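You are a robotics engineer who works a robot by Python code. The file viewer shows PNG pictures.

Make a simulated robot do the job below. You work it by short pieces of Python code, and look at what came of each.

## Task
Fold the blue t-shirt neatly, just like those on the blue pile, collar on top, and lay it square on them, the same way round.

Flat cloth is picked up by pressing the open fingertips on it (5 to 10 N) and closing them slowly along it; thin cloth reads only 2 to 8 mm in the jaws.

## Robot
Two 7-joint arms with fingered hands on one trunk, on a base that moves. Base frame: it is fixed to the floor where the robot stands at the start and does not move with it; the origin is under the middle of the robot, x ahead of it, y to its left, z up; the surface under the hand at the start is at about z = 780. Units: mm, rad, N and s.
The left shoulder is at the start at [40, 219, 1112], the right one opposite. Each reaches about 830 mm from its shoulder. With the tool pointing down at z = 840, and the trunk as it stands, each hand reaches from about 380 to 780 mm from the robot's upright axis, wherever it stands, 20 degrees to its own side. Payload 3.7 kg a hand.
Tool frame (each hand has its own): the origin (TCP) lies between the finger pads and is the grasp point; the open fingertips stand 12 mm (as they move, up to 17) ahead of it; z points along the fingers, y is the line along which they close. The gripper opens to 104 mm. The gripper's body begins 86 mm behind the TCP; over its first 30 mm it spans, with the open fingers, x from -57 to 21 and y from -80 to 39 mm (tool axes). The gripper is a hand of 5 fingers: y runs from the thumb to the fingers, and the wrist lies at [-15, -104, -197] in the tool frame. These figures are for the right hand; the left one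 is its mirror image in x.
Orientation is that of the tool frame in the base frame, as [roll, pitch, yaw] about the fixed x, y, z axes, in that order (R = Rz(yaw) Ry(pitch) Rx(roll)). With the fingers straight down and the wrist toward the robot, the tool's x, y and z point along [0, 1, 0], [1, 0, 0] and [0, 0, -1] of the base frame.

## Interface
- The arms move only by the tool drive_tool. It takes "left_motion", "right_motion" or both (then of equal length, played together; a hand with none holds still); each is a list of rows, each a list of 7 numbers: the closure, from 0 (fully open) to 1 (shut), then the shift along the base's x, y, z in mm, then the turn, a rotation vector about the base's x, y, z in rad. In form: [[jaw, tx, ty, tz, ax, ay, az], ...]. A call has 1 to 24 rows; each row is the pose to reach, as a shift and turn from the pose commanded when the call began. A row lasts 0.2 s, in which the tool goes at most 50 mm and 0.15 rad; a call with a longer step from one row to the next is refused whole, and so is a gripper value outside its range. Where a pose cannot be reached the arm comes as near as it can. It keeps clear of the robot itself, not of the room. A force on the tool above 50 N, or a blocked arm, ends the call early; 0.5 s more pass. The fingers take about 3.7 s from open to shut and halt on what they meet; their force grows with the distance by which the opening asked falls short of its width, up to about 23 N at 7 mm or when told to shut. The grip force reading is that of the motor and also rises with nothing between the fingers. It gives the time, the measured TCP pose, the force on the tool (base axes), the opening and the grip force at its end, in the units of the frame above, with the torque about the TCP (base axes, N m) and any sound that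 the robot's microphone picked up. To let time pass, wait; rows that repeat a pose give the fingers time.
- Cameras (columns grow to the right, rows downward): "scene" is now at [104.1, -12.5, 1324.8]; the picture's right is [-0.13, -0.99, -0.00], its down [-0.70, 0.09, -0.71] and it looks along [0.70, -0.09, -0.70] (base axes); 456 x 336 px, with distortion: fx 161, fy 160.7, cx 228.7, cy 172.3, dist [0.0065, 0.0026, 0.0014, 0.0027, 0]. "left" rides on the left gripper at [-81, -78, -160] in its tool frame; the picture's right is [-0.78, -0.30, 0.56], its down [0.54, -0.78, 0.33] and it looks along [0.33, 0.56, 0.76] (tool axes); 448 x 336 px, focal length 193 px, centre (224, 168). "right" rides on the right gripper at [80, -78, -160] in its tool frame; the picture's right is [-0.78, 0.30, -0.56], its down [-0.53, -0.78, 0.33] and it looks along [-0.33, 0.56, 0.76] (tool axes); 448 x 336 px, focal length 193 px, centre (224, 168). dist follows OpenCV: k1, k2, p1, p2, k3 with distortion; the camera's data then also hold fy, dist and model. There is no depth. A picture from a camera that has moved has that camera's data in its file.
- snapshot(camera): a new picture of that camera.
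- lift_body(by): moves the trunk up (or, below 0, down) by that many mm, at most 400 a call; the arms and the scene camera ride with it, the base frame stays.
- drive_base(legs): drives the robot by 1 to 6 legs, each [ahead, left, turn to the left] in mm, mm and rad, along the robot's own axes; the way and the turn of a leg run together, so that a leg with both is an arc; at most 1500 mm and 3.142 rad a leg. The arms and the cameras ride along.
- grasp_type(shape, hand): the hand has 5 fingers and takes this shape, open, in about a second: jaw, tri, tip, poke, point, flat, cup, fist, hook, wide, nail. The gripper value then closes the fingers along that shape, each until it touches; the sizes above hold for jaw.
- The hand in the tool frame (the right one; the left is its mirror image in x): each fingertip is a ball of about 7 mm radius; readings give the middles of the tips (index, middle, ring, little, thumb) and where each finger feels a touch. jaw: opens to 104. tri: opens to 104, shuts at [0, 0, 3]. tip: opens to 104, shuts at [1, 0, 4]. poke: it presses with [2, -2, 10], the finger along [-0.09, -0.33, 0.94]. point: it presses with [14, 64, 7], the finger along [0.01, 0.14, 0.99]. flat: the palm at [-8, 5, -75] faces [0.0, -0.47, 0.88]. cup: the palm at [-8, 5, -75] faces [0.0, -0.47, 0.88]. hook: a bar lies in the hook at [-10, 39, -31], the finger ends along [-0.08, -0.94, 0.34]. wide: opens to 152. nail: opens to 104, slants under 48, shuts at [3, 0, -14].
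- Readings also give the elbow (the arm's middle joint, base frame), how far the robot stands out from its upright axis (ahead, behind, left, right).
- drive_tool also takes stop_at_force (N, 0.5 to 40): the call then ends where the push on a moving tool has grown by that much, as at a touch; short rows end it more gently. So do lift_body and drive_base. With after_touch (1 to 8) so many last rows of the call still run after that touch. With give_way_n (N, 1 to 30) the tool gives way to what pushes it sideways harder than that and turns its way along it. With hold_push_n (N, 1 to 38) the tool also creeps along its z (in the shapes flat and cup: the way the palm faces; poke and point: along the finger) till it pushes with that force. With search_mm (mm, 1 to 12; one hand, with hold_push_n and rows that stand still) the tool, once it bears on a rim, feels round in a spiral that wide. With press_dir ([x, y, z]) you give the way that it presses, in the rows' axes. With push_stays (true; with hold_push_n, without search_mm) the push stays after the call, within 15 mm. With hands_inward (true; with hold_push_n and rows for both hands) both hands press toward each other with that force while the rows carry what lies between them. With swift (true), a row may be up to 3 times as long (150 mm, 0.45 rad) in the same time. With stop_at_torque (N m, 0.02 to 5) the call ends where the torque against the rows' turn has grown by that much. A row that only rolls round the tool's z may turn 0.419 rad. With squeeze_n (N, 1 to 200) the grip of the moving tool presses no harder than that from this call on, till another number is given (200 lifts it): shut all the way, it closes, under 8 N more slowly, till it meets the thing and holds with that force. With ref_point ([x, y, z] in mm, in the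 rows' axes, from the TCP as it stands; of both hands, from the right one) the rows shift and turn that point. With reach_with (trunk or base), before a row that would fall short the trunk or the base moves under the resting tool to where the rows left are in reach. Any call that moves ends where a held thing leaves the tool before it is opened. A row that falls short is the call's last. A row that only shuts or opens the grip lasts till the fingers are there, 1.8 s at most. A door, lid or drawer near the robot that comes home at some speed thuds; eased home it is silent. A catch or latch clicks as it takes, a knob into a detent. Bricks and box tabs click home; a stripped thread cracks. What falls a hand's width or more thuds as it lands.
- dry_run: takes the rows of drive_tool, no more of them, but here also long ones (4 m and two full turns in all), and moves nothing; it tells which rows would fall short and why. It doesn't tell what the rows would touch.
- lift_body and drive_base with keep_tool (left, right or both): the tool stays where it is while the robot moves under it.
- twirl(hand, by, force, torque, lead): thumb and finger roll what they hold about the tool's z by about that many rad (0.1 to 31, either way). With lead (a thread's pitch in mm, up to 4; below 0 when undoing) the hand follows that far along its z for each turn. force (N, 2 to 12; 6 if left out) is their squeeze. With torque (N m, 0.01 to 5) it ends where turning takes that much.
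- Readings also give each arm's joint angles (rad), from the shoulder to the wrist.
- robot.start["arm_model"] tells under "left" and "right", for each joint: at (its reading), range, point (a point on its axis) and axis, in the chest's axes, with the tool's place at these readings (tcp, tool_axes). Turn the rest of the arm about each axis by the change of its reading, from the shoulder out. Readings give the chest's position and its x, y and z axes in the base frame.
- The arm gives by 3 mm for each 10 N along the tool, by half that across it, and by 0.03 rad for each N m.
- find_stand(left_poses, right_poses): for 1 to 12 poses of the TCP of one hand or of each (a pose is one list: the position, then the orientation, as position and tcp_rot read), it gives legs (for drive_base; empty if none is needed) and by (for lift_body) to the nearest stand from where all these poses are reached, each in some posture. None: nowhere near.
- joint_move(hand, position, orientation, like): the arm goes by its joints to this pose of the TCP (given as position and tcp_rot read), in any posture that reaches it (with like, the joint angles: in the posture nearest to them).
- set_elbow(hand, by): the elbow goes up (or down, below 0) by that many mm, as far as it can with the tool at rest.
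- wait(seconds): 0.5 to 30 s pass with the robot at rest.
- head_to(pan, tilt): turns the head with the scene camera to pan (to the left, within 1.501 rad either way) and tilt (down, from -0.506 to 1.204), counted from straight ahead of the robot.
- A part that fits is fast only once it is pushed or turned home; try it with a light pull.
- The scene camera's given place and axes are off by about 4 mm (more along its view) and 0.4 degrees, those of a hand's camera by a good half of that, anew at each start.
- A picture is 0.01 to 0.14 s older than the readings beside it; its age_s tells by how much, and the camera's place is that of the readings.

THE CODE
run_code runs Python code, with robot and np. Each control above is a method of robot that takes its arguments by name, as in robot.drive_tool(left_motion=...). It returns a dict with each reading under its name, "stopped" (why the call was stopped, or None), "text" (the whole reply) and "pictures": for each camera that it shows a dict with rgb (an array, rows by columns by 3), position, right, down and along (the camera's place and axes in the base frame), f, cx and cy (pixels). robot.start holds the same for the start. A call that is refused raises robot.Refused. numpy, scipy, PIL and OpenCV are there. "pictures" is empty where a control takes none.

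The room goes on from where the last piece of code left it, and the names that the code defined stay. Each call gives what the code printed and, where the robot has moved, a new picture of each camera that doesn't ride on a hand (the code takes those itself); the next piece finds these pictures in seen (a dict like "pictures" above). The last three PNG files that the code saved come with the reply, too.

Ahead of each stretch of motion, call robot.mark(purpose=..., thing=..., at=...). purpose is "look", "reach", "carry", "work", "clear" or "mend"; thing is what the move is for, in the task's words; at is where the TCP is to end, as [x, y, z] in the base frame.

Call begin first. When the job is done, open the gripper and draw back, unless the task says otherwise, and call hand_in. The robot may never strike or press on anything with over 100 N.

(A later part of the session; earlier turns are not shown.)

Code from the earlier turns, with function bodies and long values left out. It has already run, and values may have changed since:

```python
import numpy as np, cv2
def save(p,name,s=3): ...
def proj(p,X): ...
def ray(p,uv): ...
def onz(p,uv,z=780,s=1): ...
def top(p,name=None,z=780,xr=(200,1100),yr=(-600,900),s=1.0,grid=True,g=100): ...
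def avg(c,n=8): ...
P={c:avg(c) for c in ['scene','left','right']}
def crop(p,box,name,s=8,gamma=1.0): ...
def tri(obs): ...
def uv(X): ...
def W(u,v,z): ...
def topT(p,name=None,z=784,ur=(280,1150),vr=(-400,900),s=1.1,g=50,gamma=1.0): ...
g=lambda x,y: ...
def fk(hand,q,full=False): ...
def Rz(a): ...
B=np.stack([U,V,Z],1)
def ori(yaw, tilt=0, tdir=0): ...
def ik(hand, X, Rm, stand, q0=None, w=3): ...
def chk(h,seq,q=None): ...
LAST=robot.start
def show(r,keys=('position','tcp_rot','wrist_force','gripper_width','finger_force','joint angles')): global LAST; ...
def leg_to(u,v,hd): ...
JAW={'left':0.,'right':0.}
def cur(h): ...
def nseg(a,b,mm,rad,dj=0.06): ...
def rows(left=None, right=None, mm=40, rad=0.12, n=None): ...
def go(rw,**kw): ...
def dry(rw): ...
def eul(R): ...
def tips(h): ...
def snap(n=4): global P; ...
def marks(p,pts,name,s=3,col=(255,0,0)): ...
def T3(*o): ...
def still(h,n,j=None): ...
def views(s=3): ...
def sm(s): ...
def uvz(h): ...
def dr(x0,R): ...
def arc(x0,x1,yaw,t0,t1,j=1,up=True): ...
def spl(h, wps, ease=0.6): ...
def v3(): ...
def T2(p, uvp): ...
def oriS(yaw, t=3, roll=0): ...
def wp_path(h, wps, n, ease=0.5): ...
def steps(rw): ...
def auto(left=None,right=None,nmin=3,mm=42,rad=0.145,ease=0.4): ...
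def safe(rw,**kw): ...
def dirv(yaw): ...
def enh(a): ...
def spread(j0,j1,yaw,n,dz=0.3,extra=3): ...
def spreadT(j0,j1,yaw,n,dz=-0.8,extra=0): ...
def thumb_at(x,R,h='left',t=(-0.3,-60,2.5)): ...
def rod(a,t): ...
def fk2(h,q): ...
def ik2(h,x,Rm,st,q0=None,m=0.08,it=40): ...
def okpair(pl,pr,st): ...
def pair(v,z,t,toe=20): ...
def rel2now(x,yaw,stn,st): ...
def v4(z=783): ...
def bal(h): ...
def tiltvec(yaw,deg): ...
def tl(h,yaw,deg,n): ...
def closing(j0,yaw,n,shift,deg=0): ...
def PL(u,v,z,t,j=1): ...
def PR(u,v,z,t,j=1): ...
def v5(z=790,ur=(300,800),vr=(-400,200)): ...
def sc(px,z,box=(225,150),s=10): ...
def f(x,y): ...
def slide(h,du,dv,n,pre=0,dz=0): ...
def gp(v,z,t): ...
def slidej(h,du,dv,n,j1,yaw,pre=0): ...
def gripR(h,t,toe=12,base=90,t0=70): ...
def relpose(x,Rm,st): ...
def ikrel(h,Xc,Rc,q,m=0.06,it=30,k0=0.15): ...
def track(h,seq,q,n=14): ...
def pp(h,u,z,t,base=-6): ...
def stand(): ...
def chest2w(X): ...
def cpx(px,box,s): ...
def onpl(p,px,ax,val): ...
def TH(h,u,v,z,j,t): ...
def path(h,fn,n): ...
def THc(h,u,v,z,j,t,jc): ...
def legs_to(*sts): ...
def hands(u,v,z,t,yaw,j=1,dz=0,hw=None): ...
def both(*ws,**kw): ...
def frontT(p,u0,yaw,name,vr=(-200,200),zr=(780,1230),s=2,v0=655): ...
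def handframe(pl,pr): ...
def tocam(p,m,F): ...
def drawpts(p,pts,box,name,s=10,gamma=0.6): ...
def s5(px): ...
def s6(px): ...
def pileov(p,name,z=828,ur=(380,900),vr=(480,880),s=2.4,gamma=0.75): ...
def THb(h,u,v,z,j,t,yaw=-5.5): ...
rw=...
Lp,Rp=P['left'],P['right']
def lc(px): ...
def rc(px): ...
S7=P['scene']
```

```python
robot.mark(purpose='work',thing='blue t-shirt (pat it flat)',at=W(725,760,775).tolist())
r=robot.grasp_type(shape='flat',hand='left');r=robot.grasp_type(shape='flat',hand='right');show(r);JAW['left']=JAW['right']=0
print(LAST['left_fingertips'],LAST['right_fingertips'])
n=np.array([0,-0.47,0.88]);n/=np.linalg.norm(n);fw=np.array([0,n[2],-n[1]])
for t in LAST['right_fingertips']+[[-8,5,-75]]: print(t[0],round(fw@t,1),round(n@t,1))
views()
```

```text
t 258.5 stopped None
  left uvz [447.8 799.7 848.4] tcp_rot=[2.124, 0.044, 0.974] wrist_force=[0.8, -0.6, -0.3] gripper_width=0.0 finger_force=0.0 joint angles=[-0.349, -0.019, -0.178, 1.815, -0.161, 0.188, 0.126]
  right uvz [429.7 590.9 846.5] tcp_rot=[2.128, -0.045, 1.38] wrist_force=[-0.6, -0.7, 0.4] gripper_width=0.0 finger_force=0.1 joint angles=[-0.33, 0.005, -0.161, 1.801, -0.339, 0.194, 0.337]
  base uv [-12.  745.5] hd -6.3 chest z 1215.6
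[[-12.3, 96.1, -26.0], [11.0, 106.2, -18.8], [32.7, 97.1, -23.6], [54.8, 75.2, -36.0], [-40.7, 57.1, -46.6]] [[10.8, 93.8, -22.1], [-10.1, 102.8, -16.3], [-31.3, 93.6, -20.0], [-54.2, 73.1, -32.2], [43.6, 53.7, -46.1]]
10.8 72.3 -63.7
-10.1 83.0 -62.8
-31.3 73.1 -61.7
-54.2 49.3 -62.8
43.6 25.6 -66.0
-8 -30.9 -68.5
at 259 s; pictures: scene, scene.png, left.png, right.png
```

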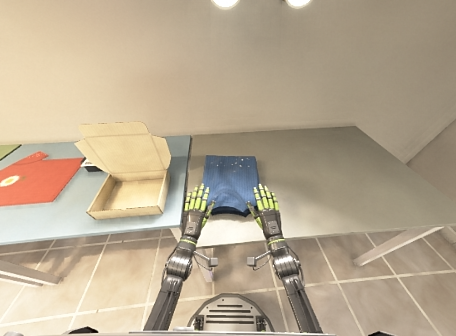

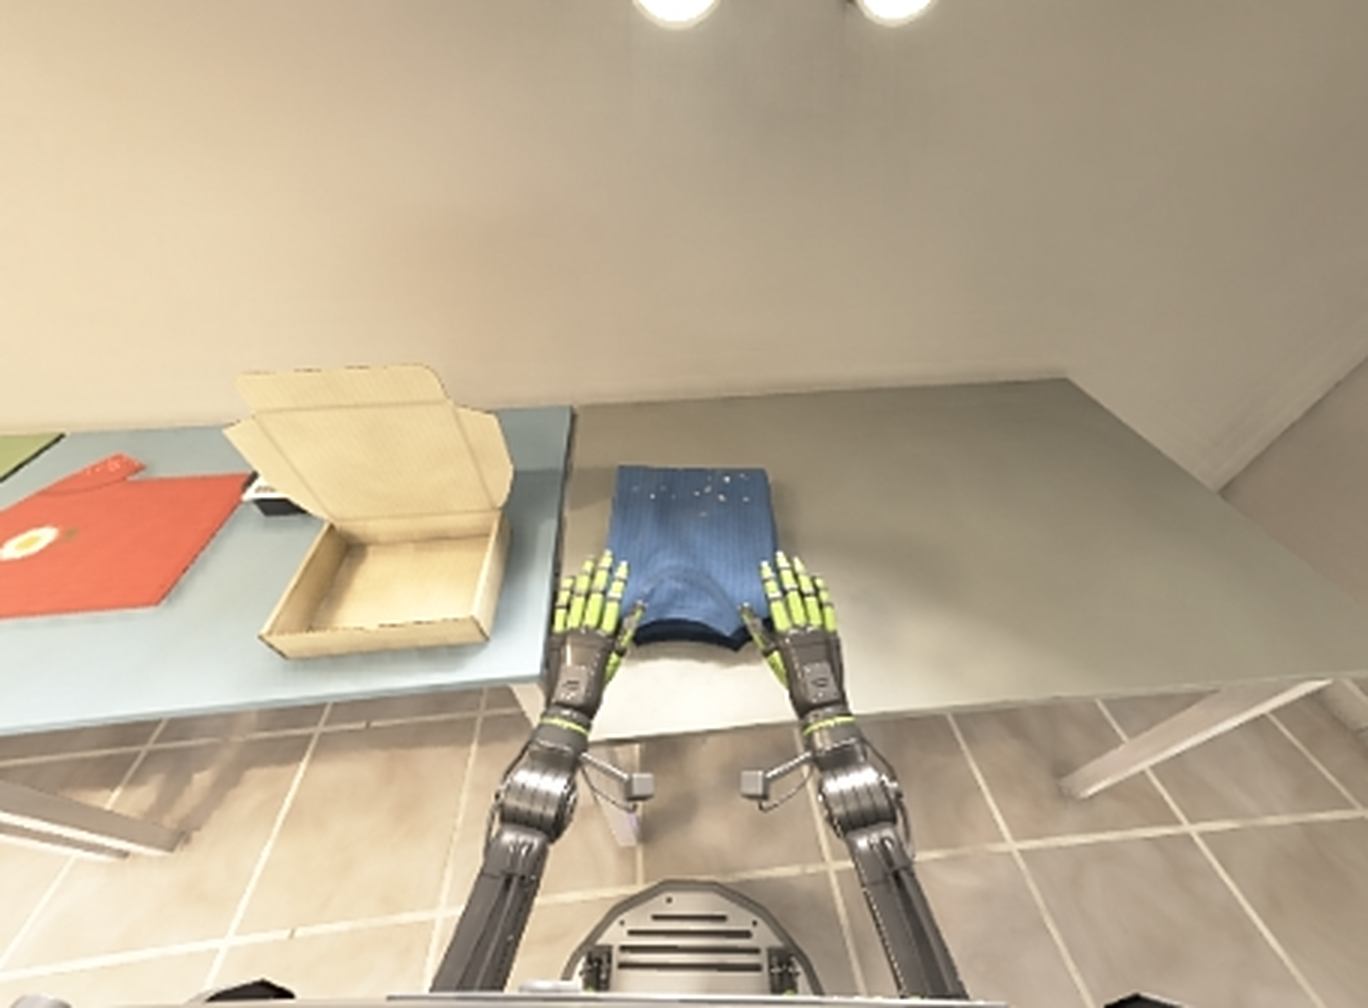

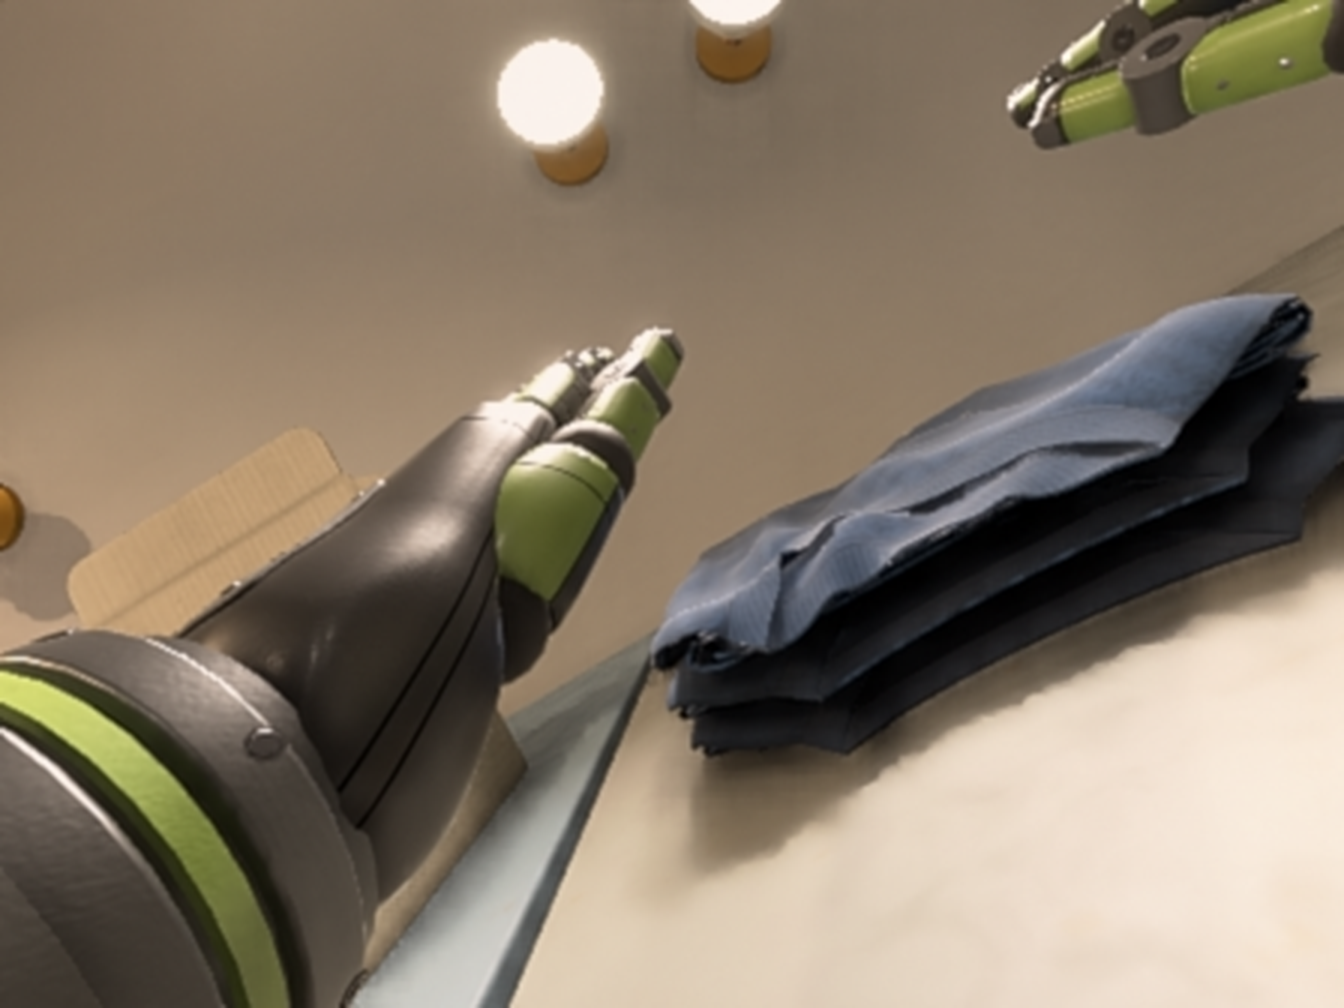

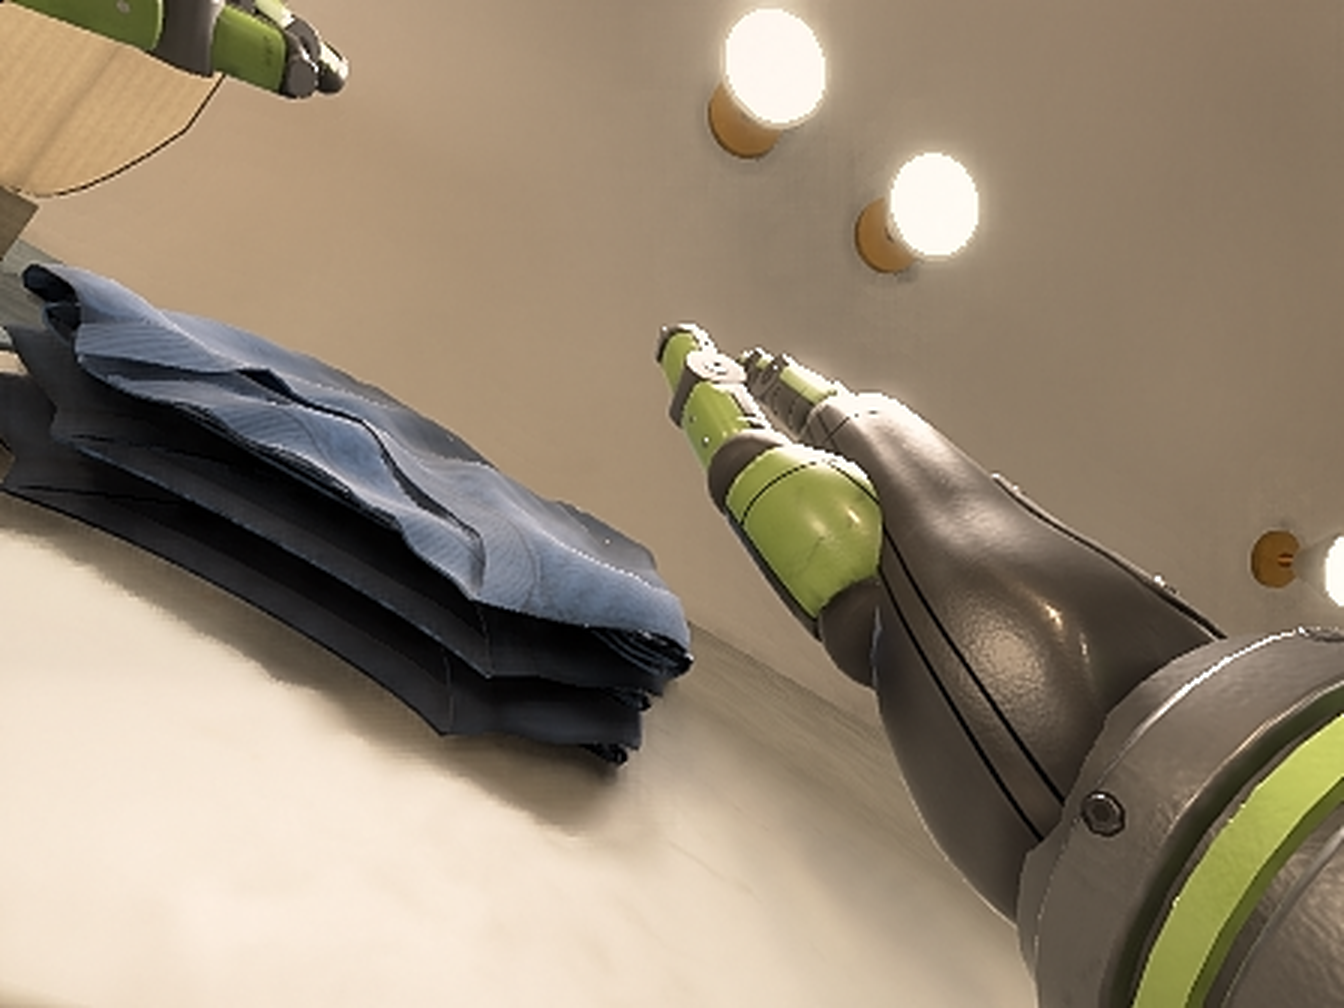

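```python
PA=-7.6;PF=np.array([801,650,0.])
def flatp(h,al,lat,z,t=23,toe=12):
    sg=1 if h=='left' else -1;y=PA-sg*toe;Rm=ori(y,t,y)
    x=PF+dirv(PA)*al+dirv(PA+90)*lat*sg;x[2]=z
    return (0,tuple(x-B.T@(Rm@np.array([sg*10.5,106 if sg>0 else 103,-18.8 if sg>0 else -16.3]))),Rm)
wl=[flatp(h,*a) for h in ('left',) for a in ((-190,88,935,40),(-70,80,895,27),(-2,78,872,23))]
wr=[flatp(h,*a) for h in ('right',) for a in ((-190,88,935,40),(-70,80,895,27),(-2,78,872,23))]
for h in ('left','right'): print([uv(t) for t in tips(h)])
print([np.round(w[1]) for w in wl])
# lowest points of the hand on the way (thumb base, camera)
for w in wl: print([ (np.array(w[1])+B.T@(w[2]@np.array(q))).round() for q in ((0,-45,-95),(-81,-78,-160))])
rw=auto(left=wl,right=wr,nmin=13,ease=0.6);dry(rw)
```

```text
[array([472.5, 783.6, 944.3]), array([490.3, 802.8, 948.1]), array([488.1, 825.9, 941.9]), array([473.3, 852.9, 928.8]), array([427.6, 766.7, 923.2])]
[array([459.6, 600.9, 938.2]), array([471.5, 581. , 941.8]), array([465.9, 559.3, 935. ]), array([447.2, 534.8, 923.1]), array([414.6, 629.9, 918.3])]
[array([556., 776., 852.]), array([658., 757., 830.]), array([721., 748., 813.])]
[array([466., 808., 896.]), array([375., 754., 925.])]
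[array([579., 785., 894.]), array([497., 729., 937.])]
[array([647., 774., 883.]), array([567., 717., 930.])]
13 rows: every row is in reach
left fingertips at the last pose, as now bent (base frame): [[966.0, 444.0, 874.0], [989.0, 456.0, 872.0], [994.0, 479.0, 874.0], [987.0, 512.0, 876.0], [913.0, 448.0, 879.0]]
right fingertips at the last pose, as now bent (base frame): [[918.0, 337.0, 874.0], [923.0, 314.0, 872.0], [909.0, 295.0, 872.0], [880.0, 279.0, 876.0], [880.0, 380.0, 880.0]]
at 259 s; pictures: scene
```

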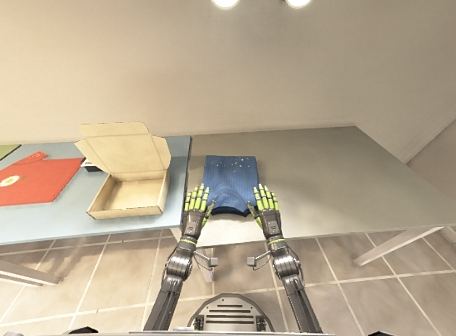

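```python
go(rw)
snap(8);LA,RA=P['left'],P['right']
save(LA,'left.png');save(RA,'right.png');pileov(P['scene'],'c.png',z=850)
```

```text
t 262.3 stopped None
  left uvz [721.5 747.6 812.9] tcp_rot=[2.742, 0.002, 0.924] wrist_force=[0.5, -0.5, -0.3] gripper_width=0.0 finger_force=0.0 joint angles=[0.808, 0.003, -0.463, 0.693, 0.223, -0.407, 0.126]
  right uvz [699.8 576.3 816.5] tcp_rot=[2.74, -0.003, 1.349] wrist_force=[-0.1, -0.7, 0.0] gripper_width=95.9 finger_force=0.0 joint angles=[0.792, 0.052, -0.546, 0.768, 0.129, -0.447, 0.333]
  base uv [-12.  745.5] hd -6.3 chest z 1215.6
  >> ["left joints allow a turn about the tool's z of: [0.0, -0.873]", "right joints allow a turn about the tool's z of: [0.873, -0.175]"]
at 262 s; pictures: scene, left.png, right.png, c.png
```

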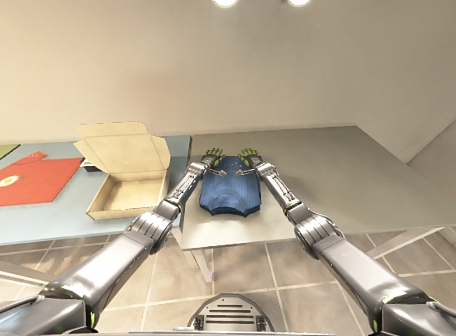

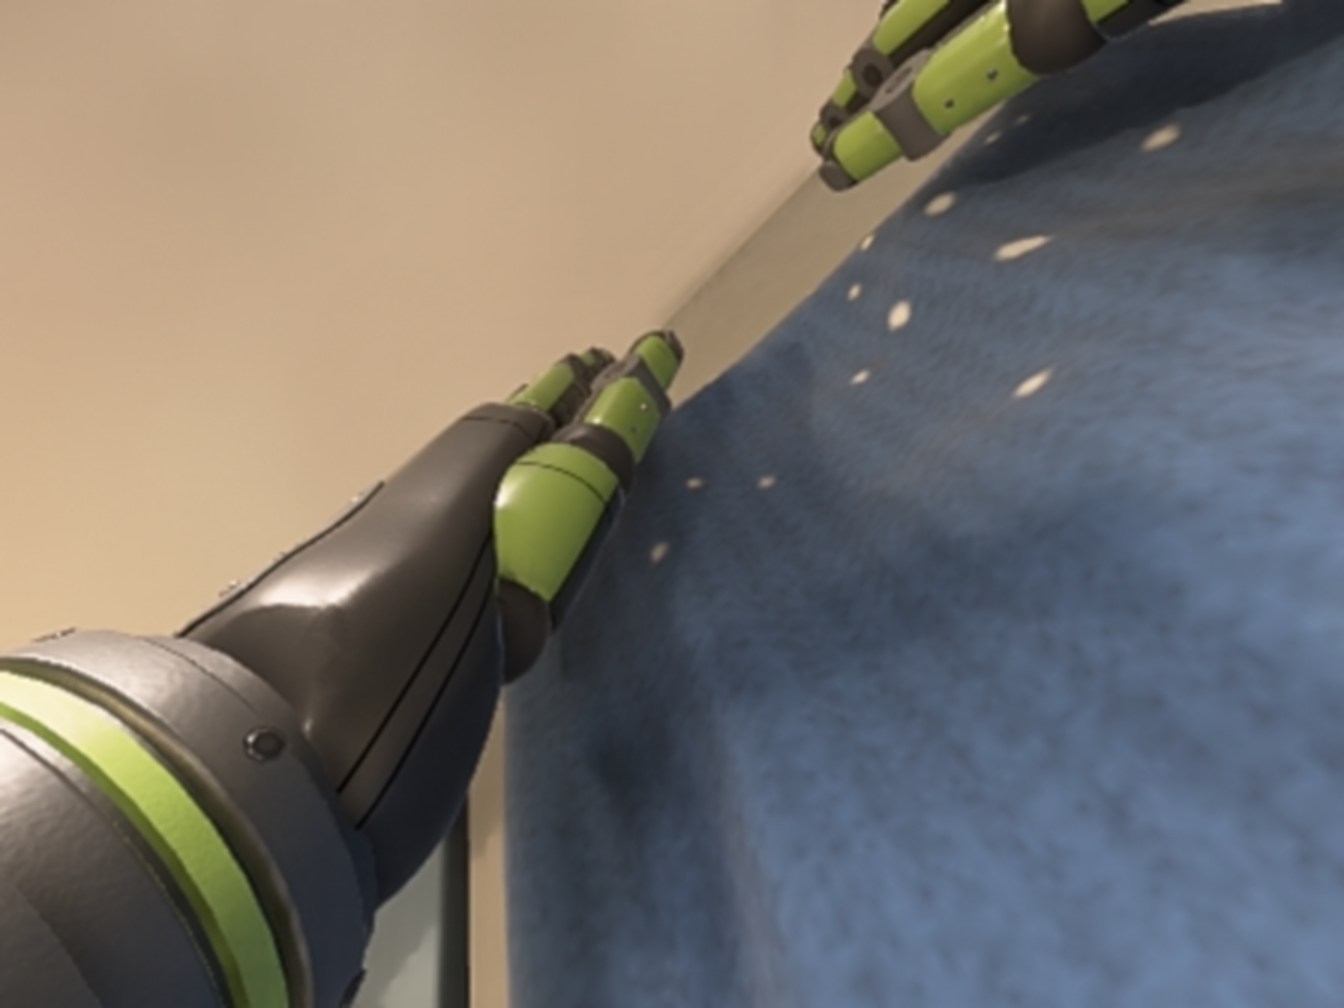

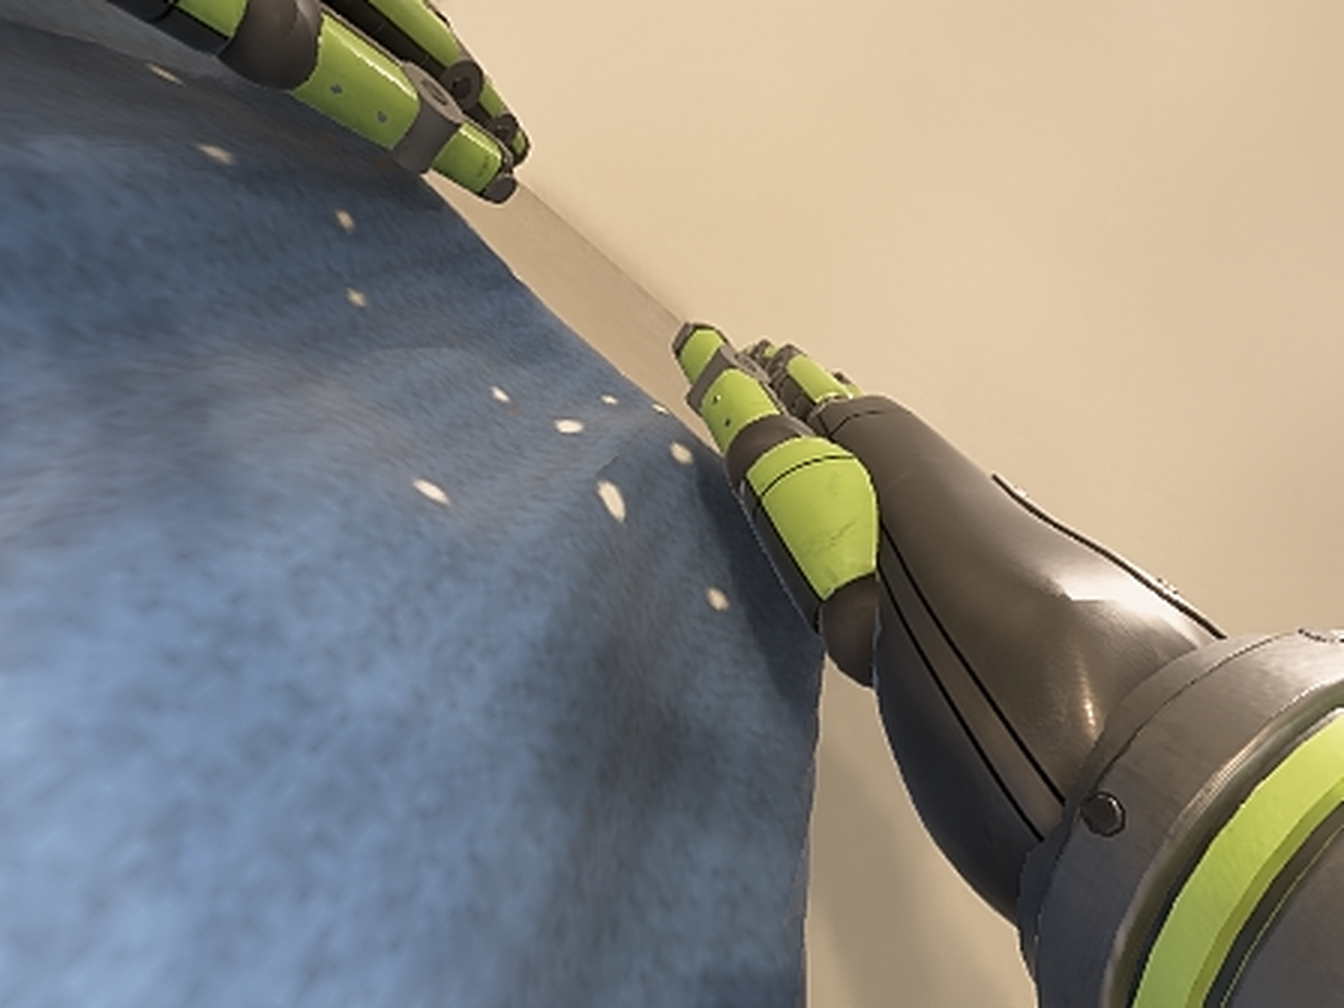

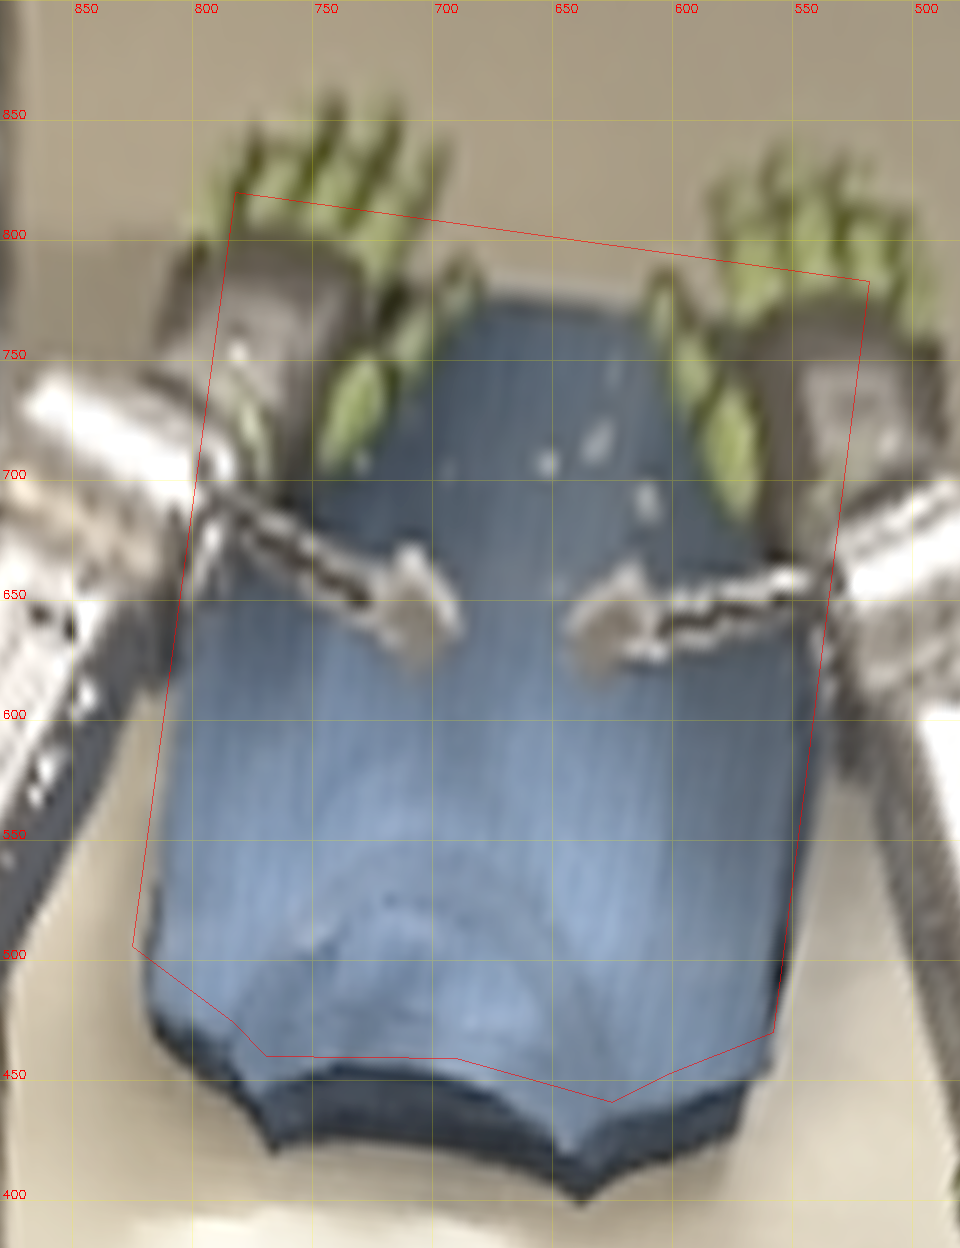

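```python
spots=[((659,551),(165,73)),((694,483),(345,219)),((766,482),(357,297)),((861,377),(500,394)),((899,314),(568,426)),((854,291),(609,400)),((867,243),(660,408)),((940,204),(681,452)),((1022,247),(611,500)),((1032,383),(431,491)),((1162,137),(717,598))]
print(T3((LA,(659,551)),(RA,(215,154))))
for a,b in spots[1:]: print(T3((LA,a),(RA,b)))
dn=lambda h,dz,n,k:[[0,0,0,dz*(i+1)/n,0,0,0] for i in range(n)]+[[0,0,0,dz,0,0,0]]*k
go(dict(left_motion=dn('left',-16,3,10),right_motion=dn('right',-16,3,10)),hold_push_n=7,press_dir=[0,0,-1])
for h in ('left','right'): print(h,[uv(t) for t in tips(h)],bal(h))
snap(6);save(P['left'],'left.png');save(P['right'],'right.png')
```

```text
(array([694.8, 733.3, 854.7]), [array([-1.3, -1.5]), array([-1.6,  1.7])])
(array([716. , 714.5, 850.2]), [array([-1.3, -1.5]), array([-1.4,  1.7])])
(array([704.7, 700.1, 840.3]), [array([-1.2, -1.4]), array([-1.4,  1.5])])
(array([712.9, 658.3, 837.6]), [array([-1.1, -1.2]), array([-1. ,  1.2])])
(array([716.8, 637.1, 840.9]), [array([-0.7, -0.8]), array([-0.6,  0.8])])
(array([748. , 629.9, 841.1]), [array([-0.7, -0.8]), array([-0.6,  0.8])])
(array([757. , 612.9, 846.7]), [array([-0.9, -1.1]), array([-0.8,  1. ])])
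(array([729.9, 602.5, 850.9]), [array([-0.9, -1.1]), array([-0.8,  1. ])])
(array([688.4, 617.8, 847.1]), [array([-0.8, -0.9]), array([-0.7,  0.8])])
(array([655.1, 654.1, 845.2]), [array([-0.9, -0.8]), array([-0.8,  0.9])])
(array([686.9, 575.5, 842.3]), [array([-0.7, -0.7]), array([-0.5,  0.7])])
t 265.6 stopped None
  left uvz [722.6 747.3 766.7] tcp_rot=[2.737, 0.003, 0.929] wrist_force=[0.2, -0.7, 4.4] gripper_width=95.9 finger_force=0.0 joint angles=[0.942, -0.072, -0.597, 0.248, 0.531, -0.108, -0.054]
  right uvz [701.8 577.  769. ] tcp_rot=[2.73, -0.003, 1.35] wrist_force=[0.2, -0.9, 5.5] gripper_width=0.0 finger_force=0.1 joint angles=[0.862, -0.028, -0.541, 0.428, 0.112, -0.195, 0.325]
  base uv [-12.  745.5] hd -6.3 chest z 1213.3
  >> ["left joints allow a turn about the tool's z of: [0.0, 0.0]", "right joints allow a turn about the tool's z of: [0.0, 0.0]"]
left [array([792.2, 709.7, 828.5]), array([810.9, 727.9, 826.1]), array([808.1, 751. , 826.7]), array([793.1, 781.5, 830.8]), array([739.9, 698.4, 832.3])] (array([ 9., 15.,  6.]), array([ 0.2, -0.7,  4.4]))
right [array([780.1, 595.3, 831.4]), array([792.2, 573.1, 830.3]), array([784.3, 550.8, 830.1]), array([760.6, 526.3, 834.2]), array([732.1, 620.4, 835.3])] (array([11., 29., 12.]), array([ 0.2, -0.9,  5.5]))
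at 266 s; pictures: scene, left.png, right.png
```

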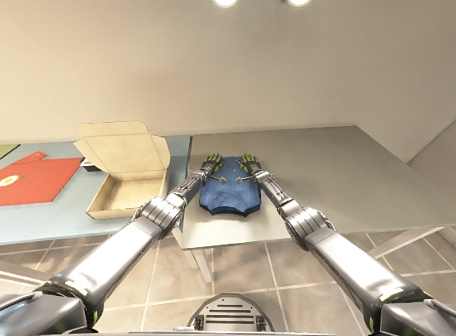

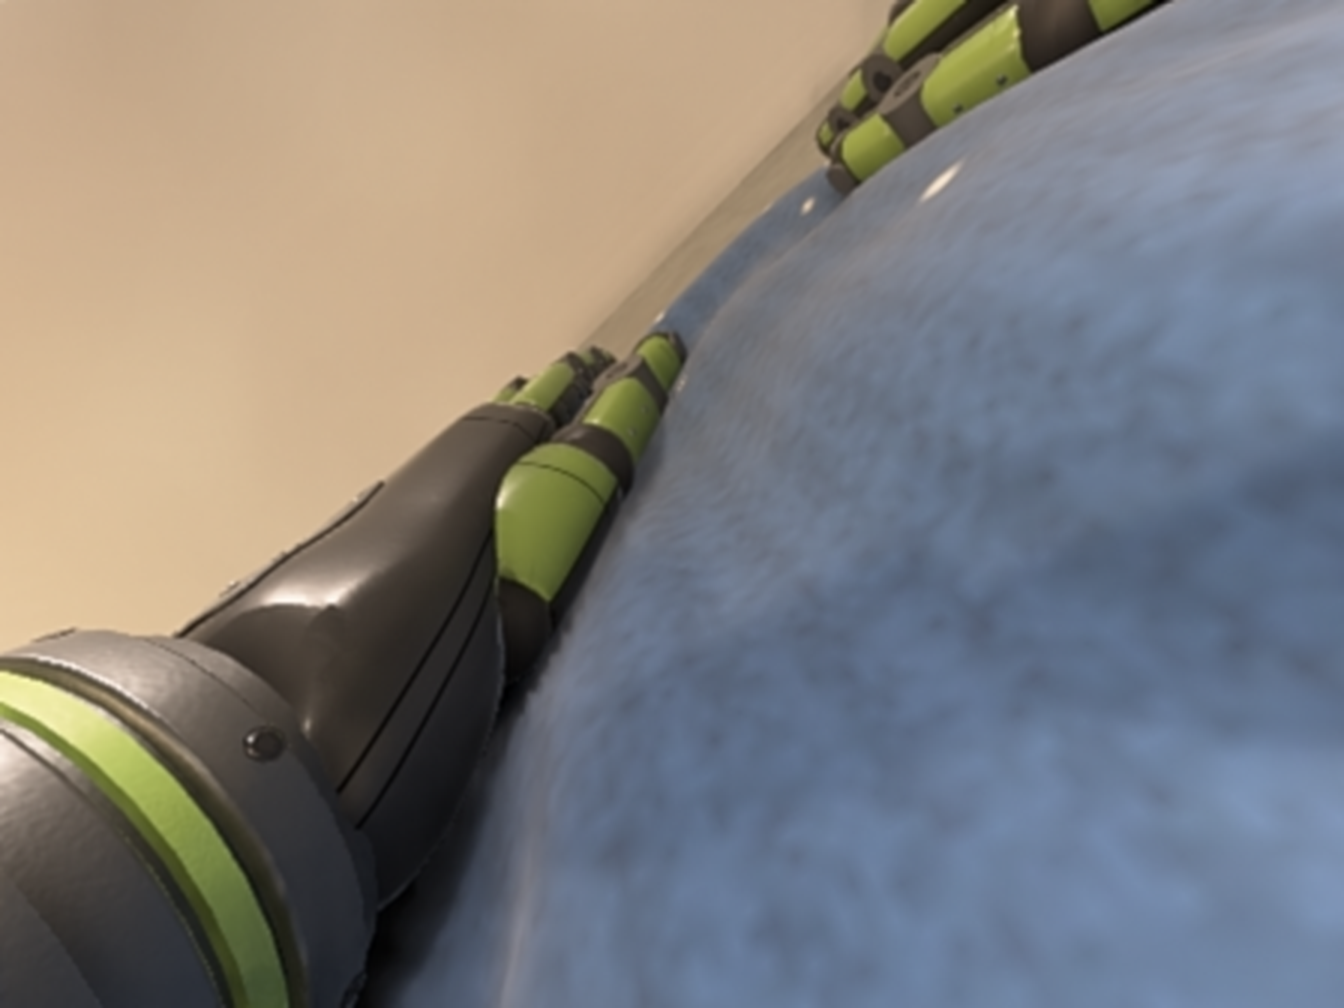

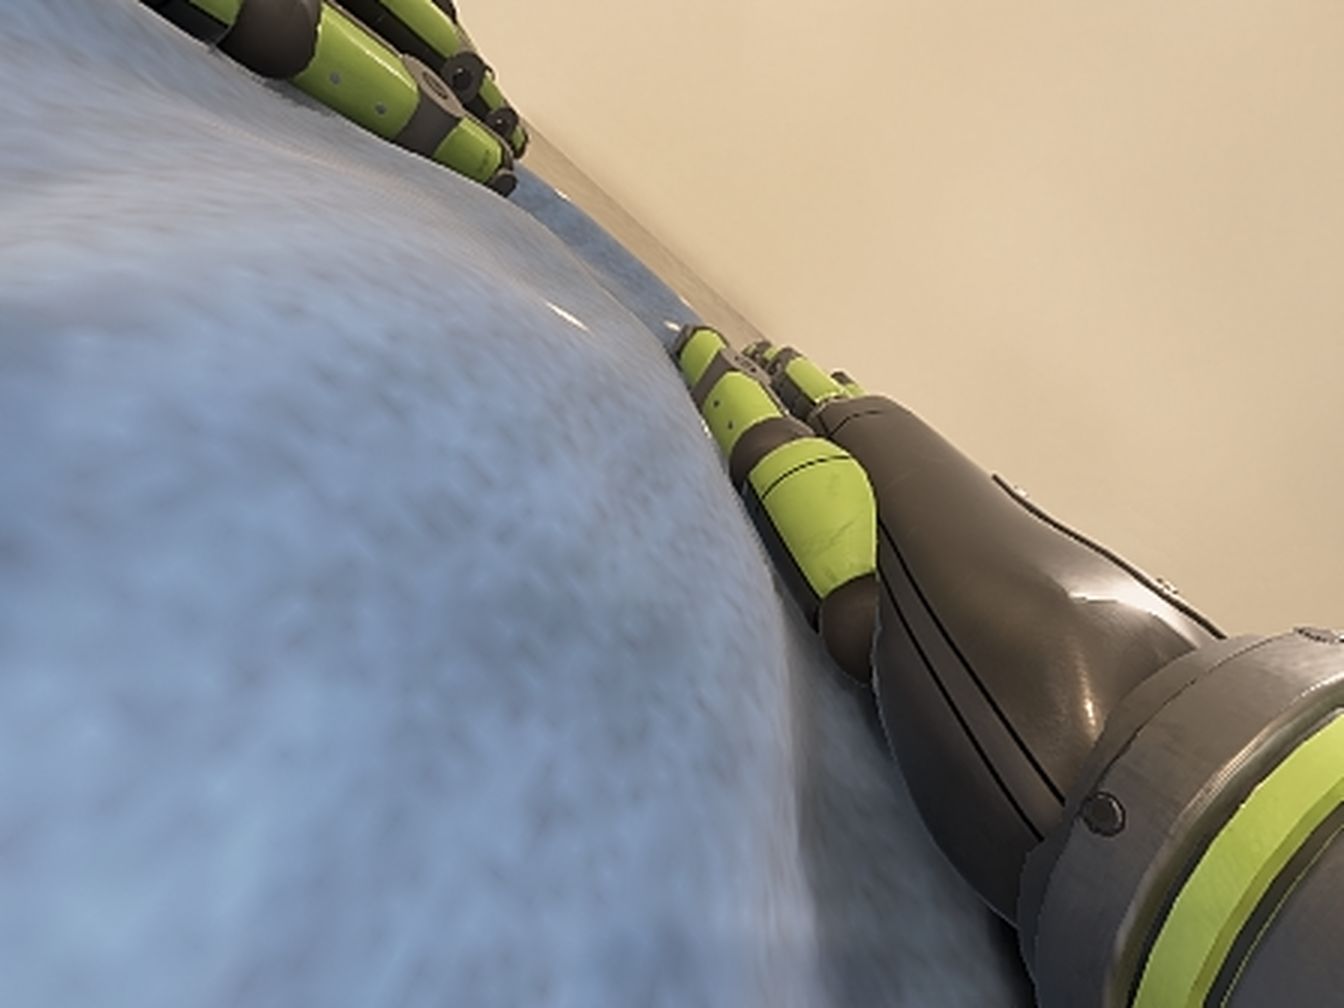

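```python
robot.mark(purpose='work',thing='blue t-shirt (pat it flat)',at=W(600,760,780).tolist())
seq=((-4,78,862,23,12),(-50,68,880,24,17),(-128,54,876,25,22))
rw=auto(left=[flatp('left',*a) for a in seq],right=[flatp('right',*a) for a in seq],nmin=10,ease=0.6)
safe(rw)
for h in ('left','right'): print(h,[uv(t) for t in tips(h)])
snap(8);LB,RB=P['left'],P['right']
save(LB,'left.png');save(RB,'right.png');pileov(P['scene'],'c.png',z=836)
```

```text
t 269.4 stopped None
  left uvz [598.2 756.9 812.1] tcp_rot=[2.717, -0.003, 0.755] wrist_force=[0.4, -0.5, -0.2] gripper_width=95.9 finger_force=0.1 joint angles=[0.429, 0.264, -0.564, 1.428, 0.295, -0.604, 0.157]
  right uvz [578.4 601.4 814.7] tcp_rot=[2.716, 0.0, 1.517] wrist_force=[-0.1, -0.9, 0.1] gripper_width=95.9 finger_force=0.0 joint angles=[0.419, 0.271, -0.576, 1.461, 0.199, -0.628, 0.278]
  base uv [-12.  745.5] hd -6.3 chest z 1213.2
  >> ["left joints allow a turn about the tool's z of: [0.524, -0.524]", "right joints allow a turn about the tool's z of: [0.524, -0.524]"]
left [array([659.3, 708. , 874.4]), array([680.5, 722.9, 873.4]), array([681.8, 746.1, 873.8]), array([672.4, 778.5, 876. ]), array([605.6, 705.5, 878.1])]
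right [array([649.9, 631.4, 876.9]), array([667.1, 612.5, 875.9]), array([662.7, 589.2, 877.3]), array([643.5, 560.6, 878.6]), array([600.2, 649.2, 881.4])]
at 269 s; pictures: scene, left.png, right.png, c.png
```

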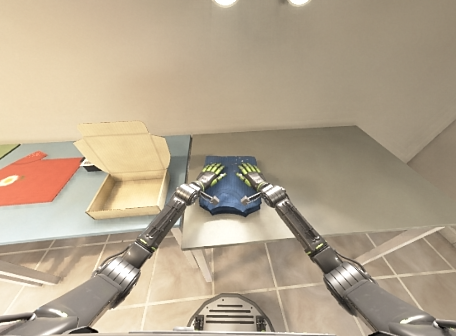

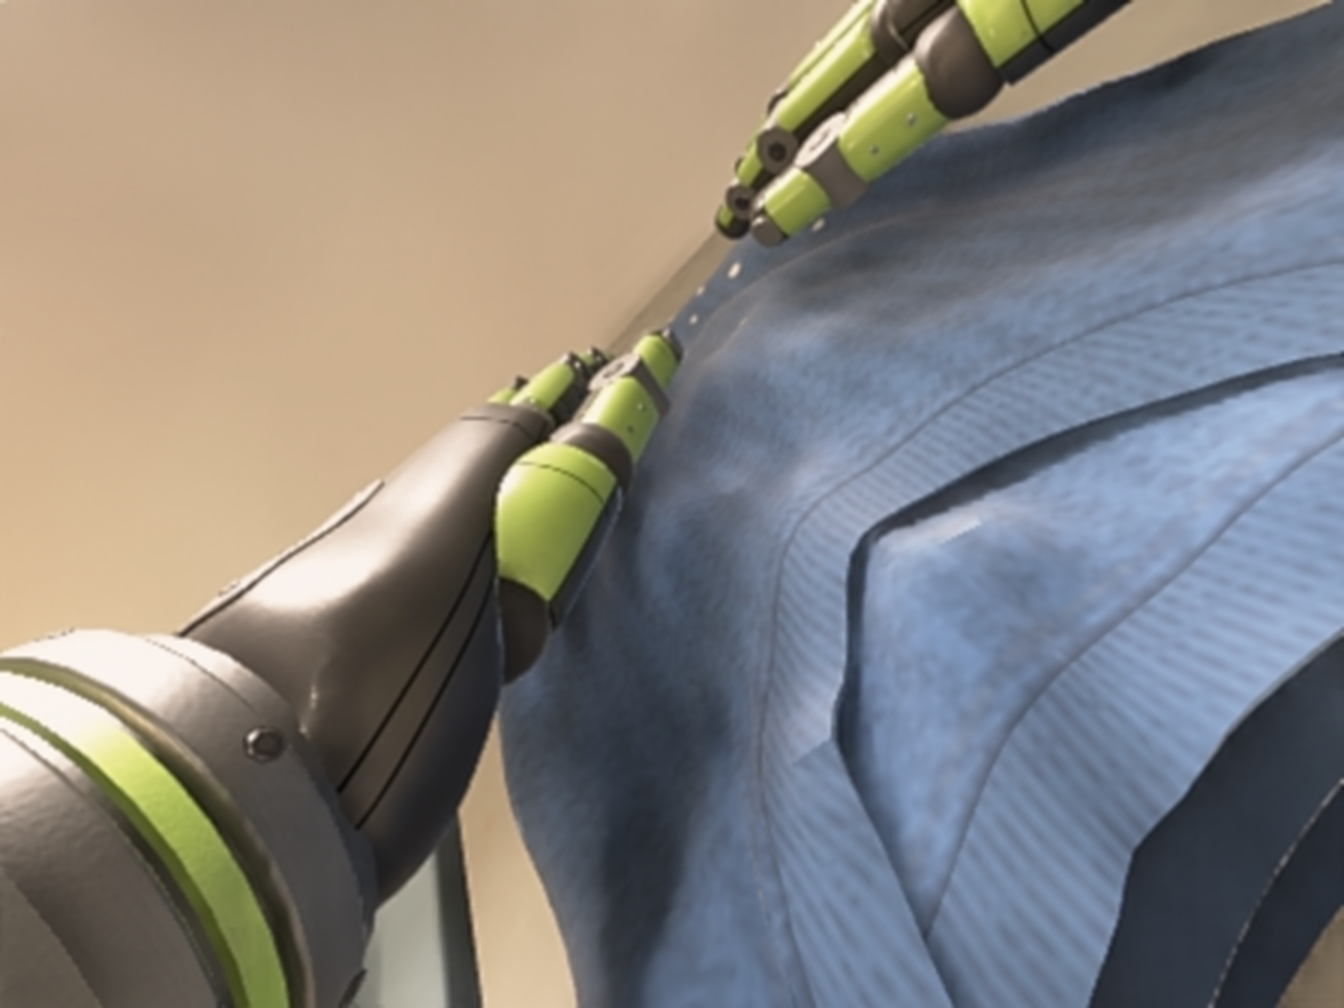

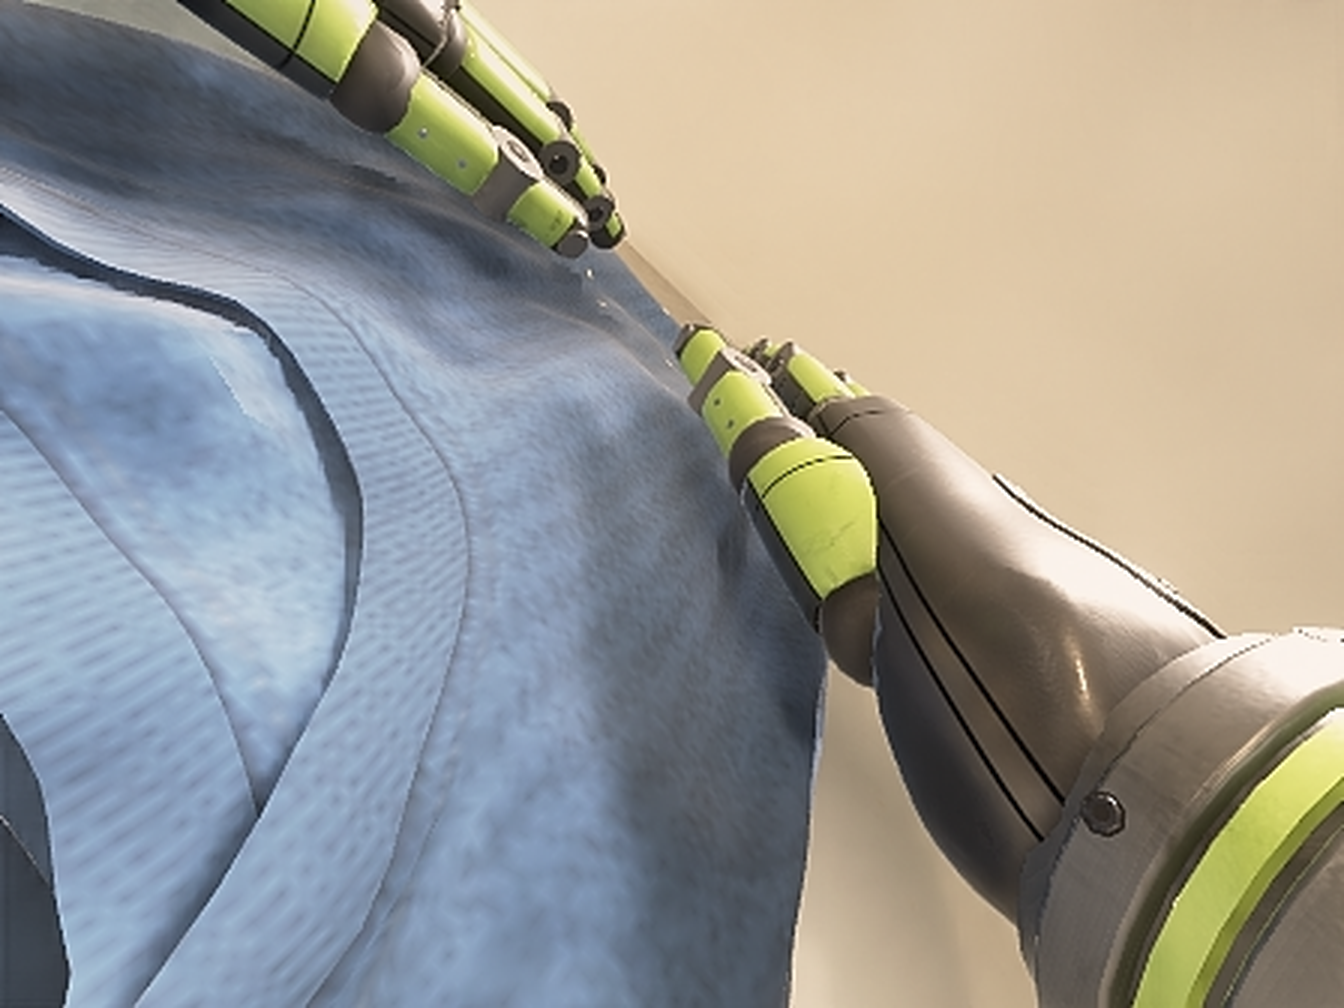

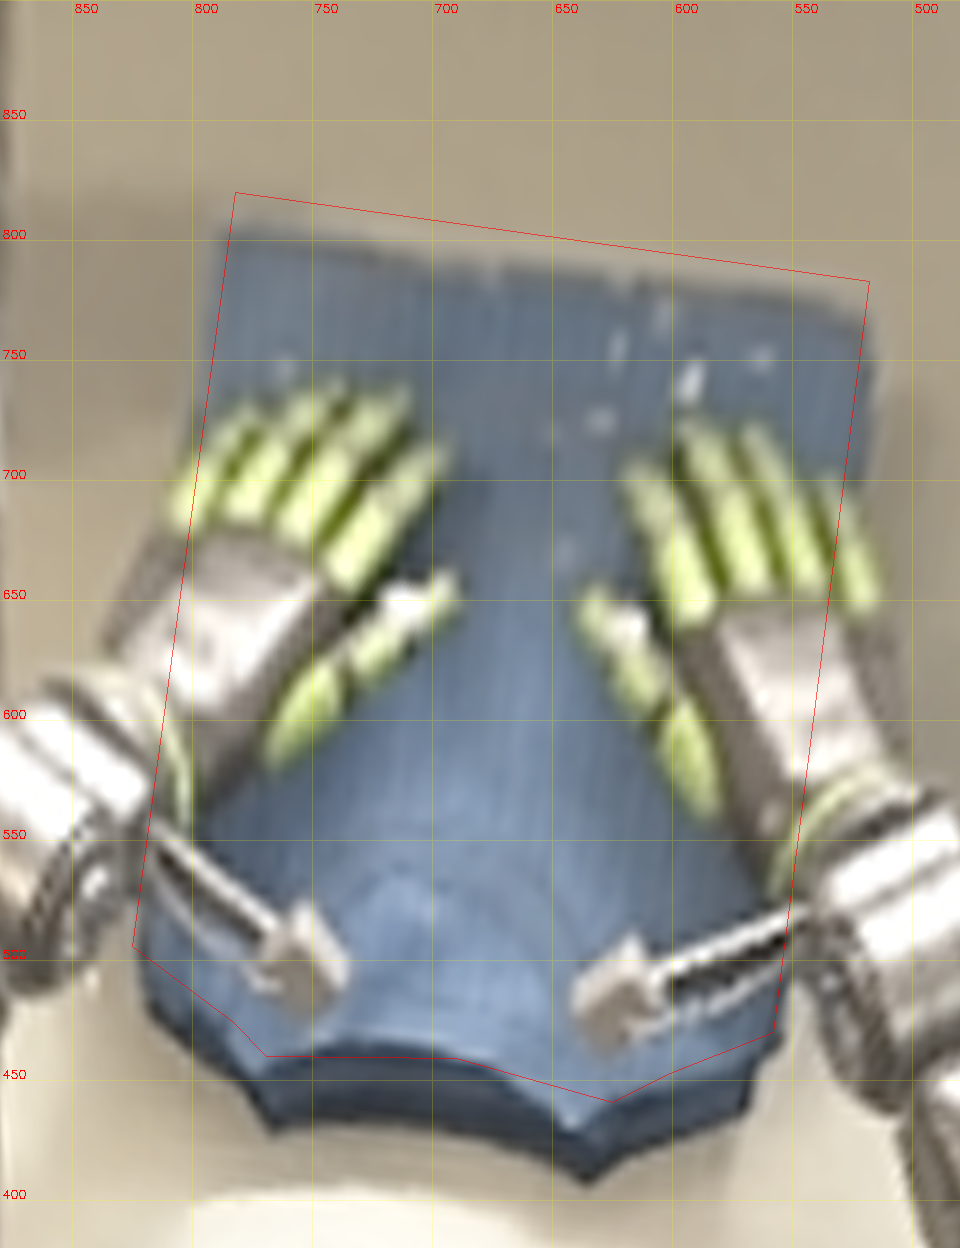

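```python
go(dict(left_motion=dn('left',-18,3,8),right_motion=dn('right',-18,3,8)),hold_push_n=6,press_dir=[0,0,-1])
for h in ('left','right'): print(h,[uv(t) for t in tips(h)],bal(h))
snap(6);save(P['left'],'left.png');save(P['right'],'right.png')
```

```text
t 272.1 stopped None
  left uvz [598.1 756.9 769.5] tcp_rot=[2.705, -0.005, 0.756] wrist_force=[0.2, -0.6, 2.7] gripper_width=0.0 finger_force=0.0 joint angles=[0.415, 0.236, -0.581, 1.283, 0.29, -0.45, 0.133]
  right uvz [578.3 601.6 771.5] tcp_rot=[2.712, 0.0, 1.517] wrist_force=[-0.4, -0.7, 2.4] gripper_width=0.0 finger_force=0.0 joint angles=[0.4, 0.237, -0.583, 1.319, 0.173, -0.485, 0.265]
  base uv [-12.  745.5] hd -6.3 chest z 1213.1
  >> ["left joints allow a turn about the tool's z of: [0.349, -0.349]", "right joints allow a turn about the tool's z of: [0.524, -0.524]"]
left [array([658.4, 708.4, 833.8]), array([680.7, 722.7, 833.6]), array([682.7, 745.7, 834.4]), array([671.4, 778. , 835.3]), array([605.4, 706.7, 835.5])] (array([15., 73., 34.]), array([ 0.2, -0.6,  2.7]))
right [array([651.1, 632.3, 834.2]), array([666.8, 612.6, 834.9]), array([662.3, 589.3, 834.4]), array([643.1, 560.7, 835.6]), array([599. , 647.7, 838. ])] (array([28., 44., 20.]), array([-0.4, -0.7,  2.4]))
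at 272 s; pictures: scene, left.png, right.png
```

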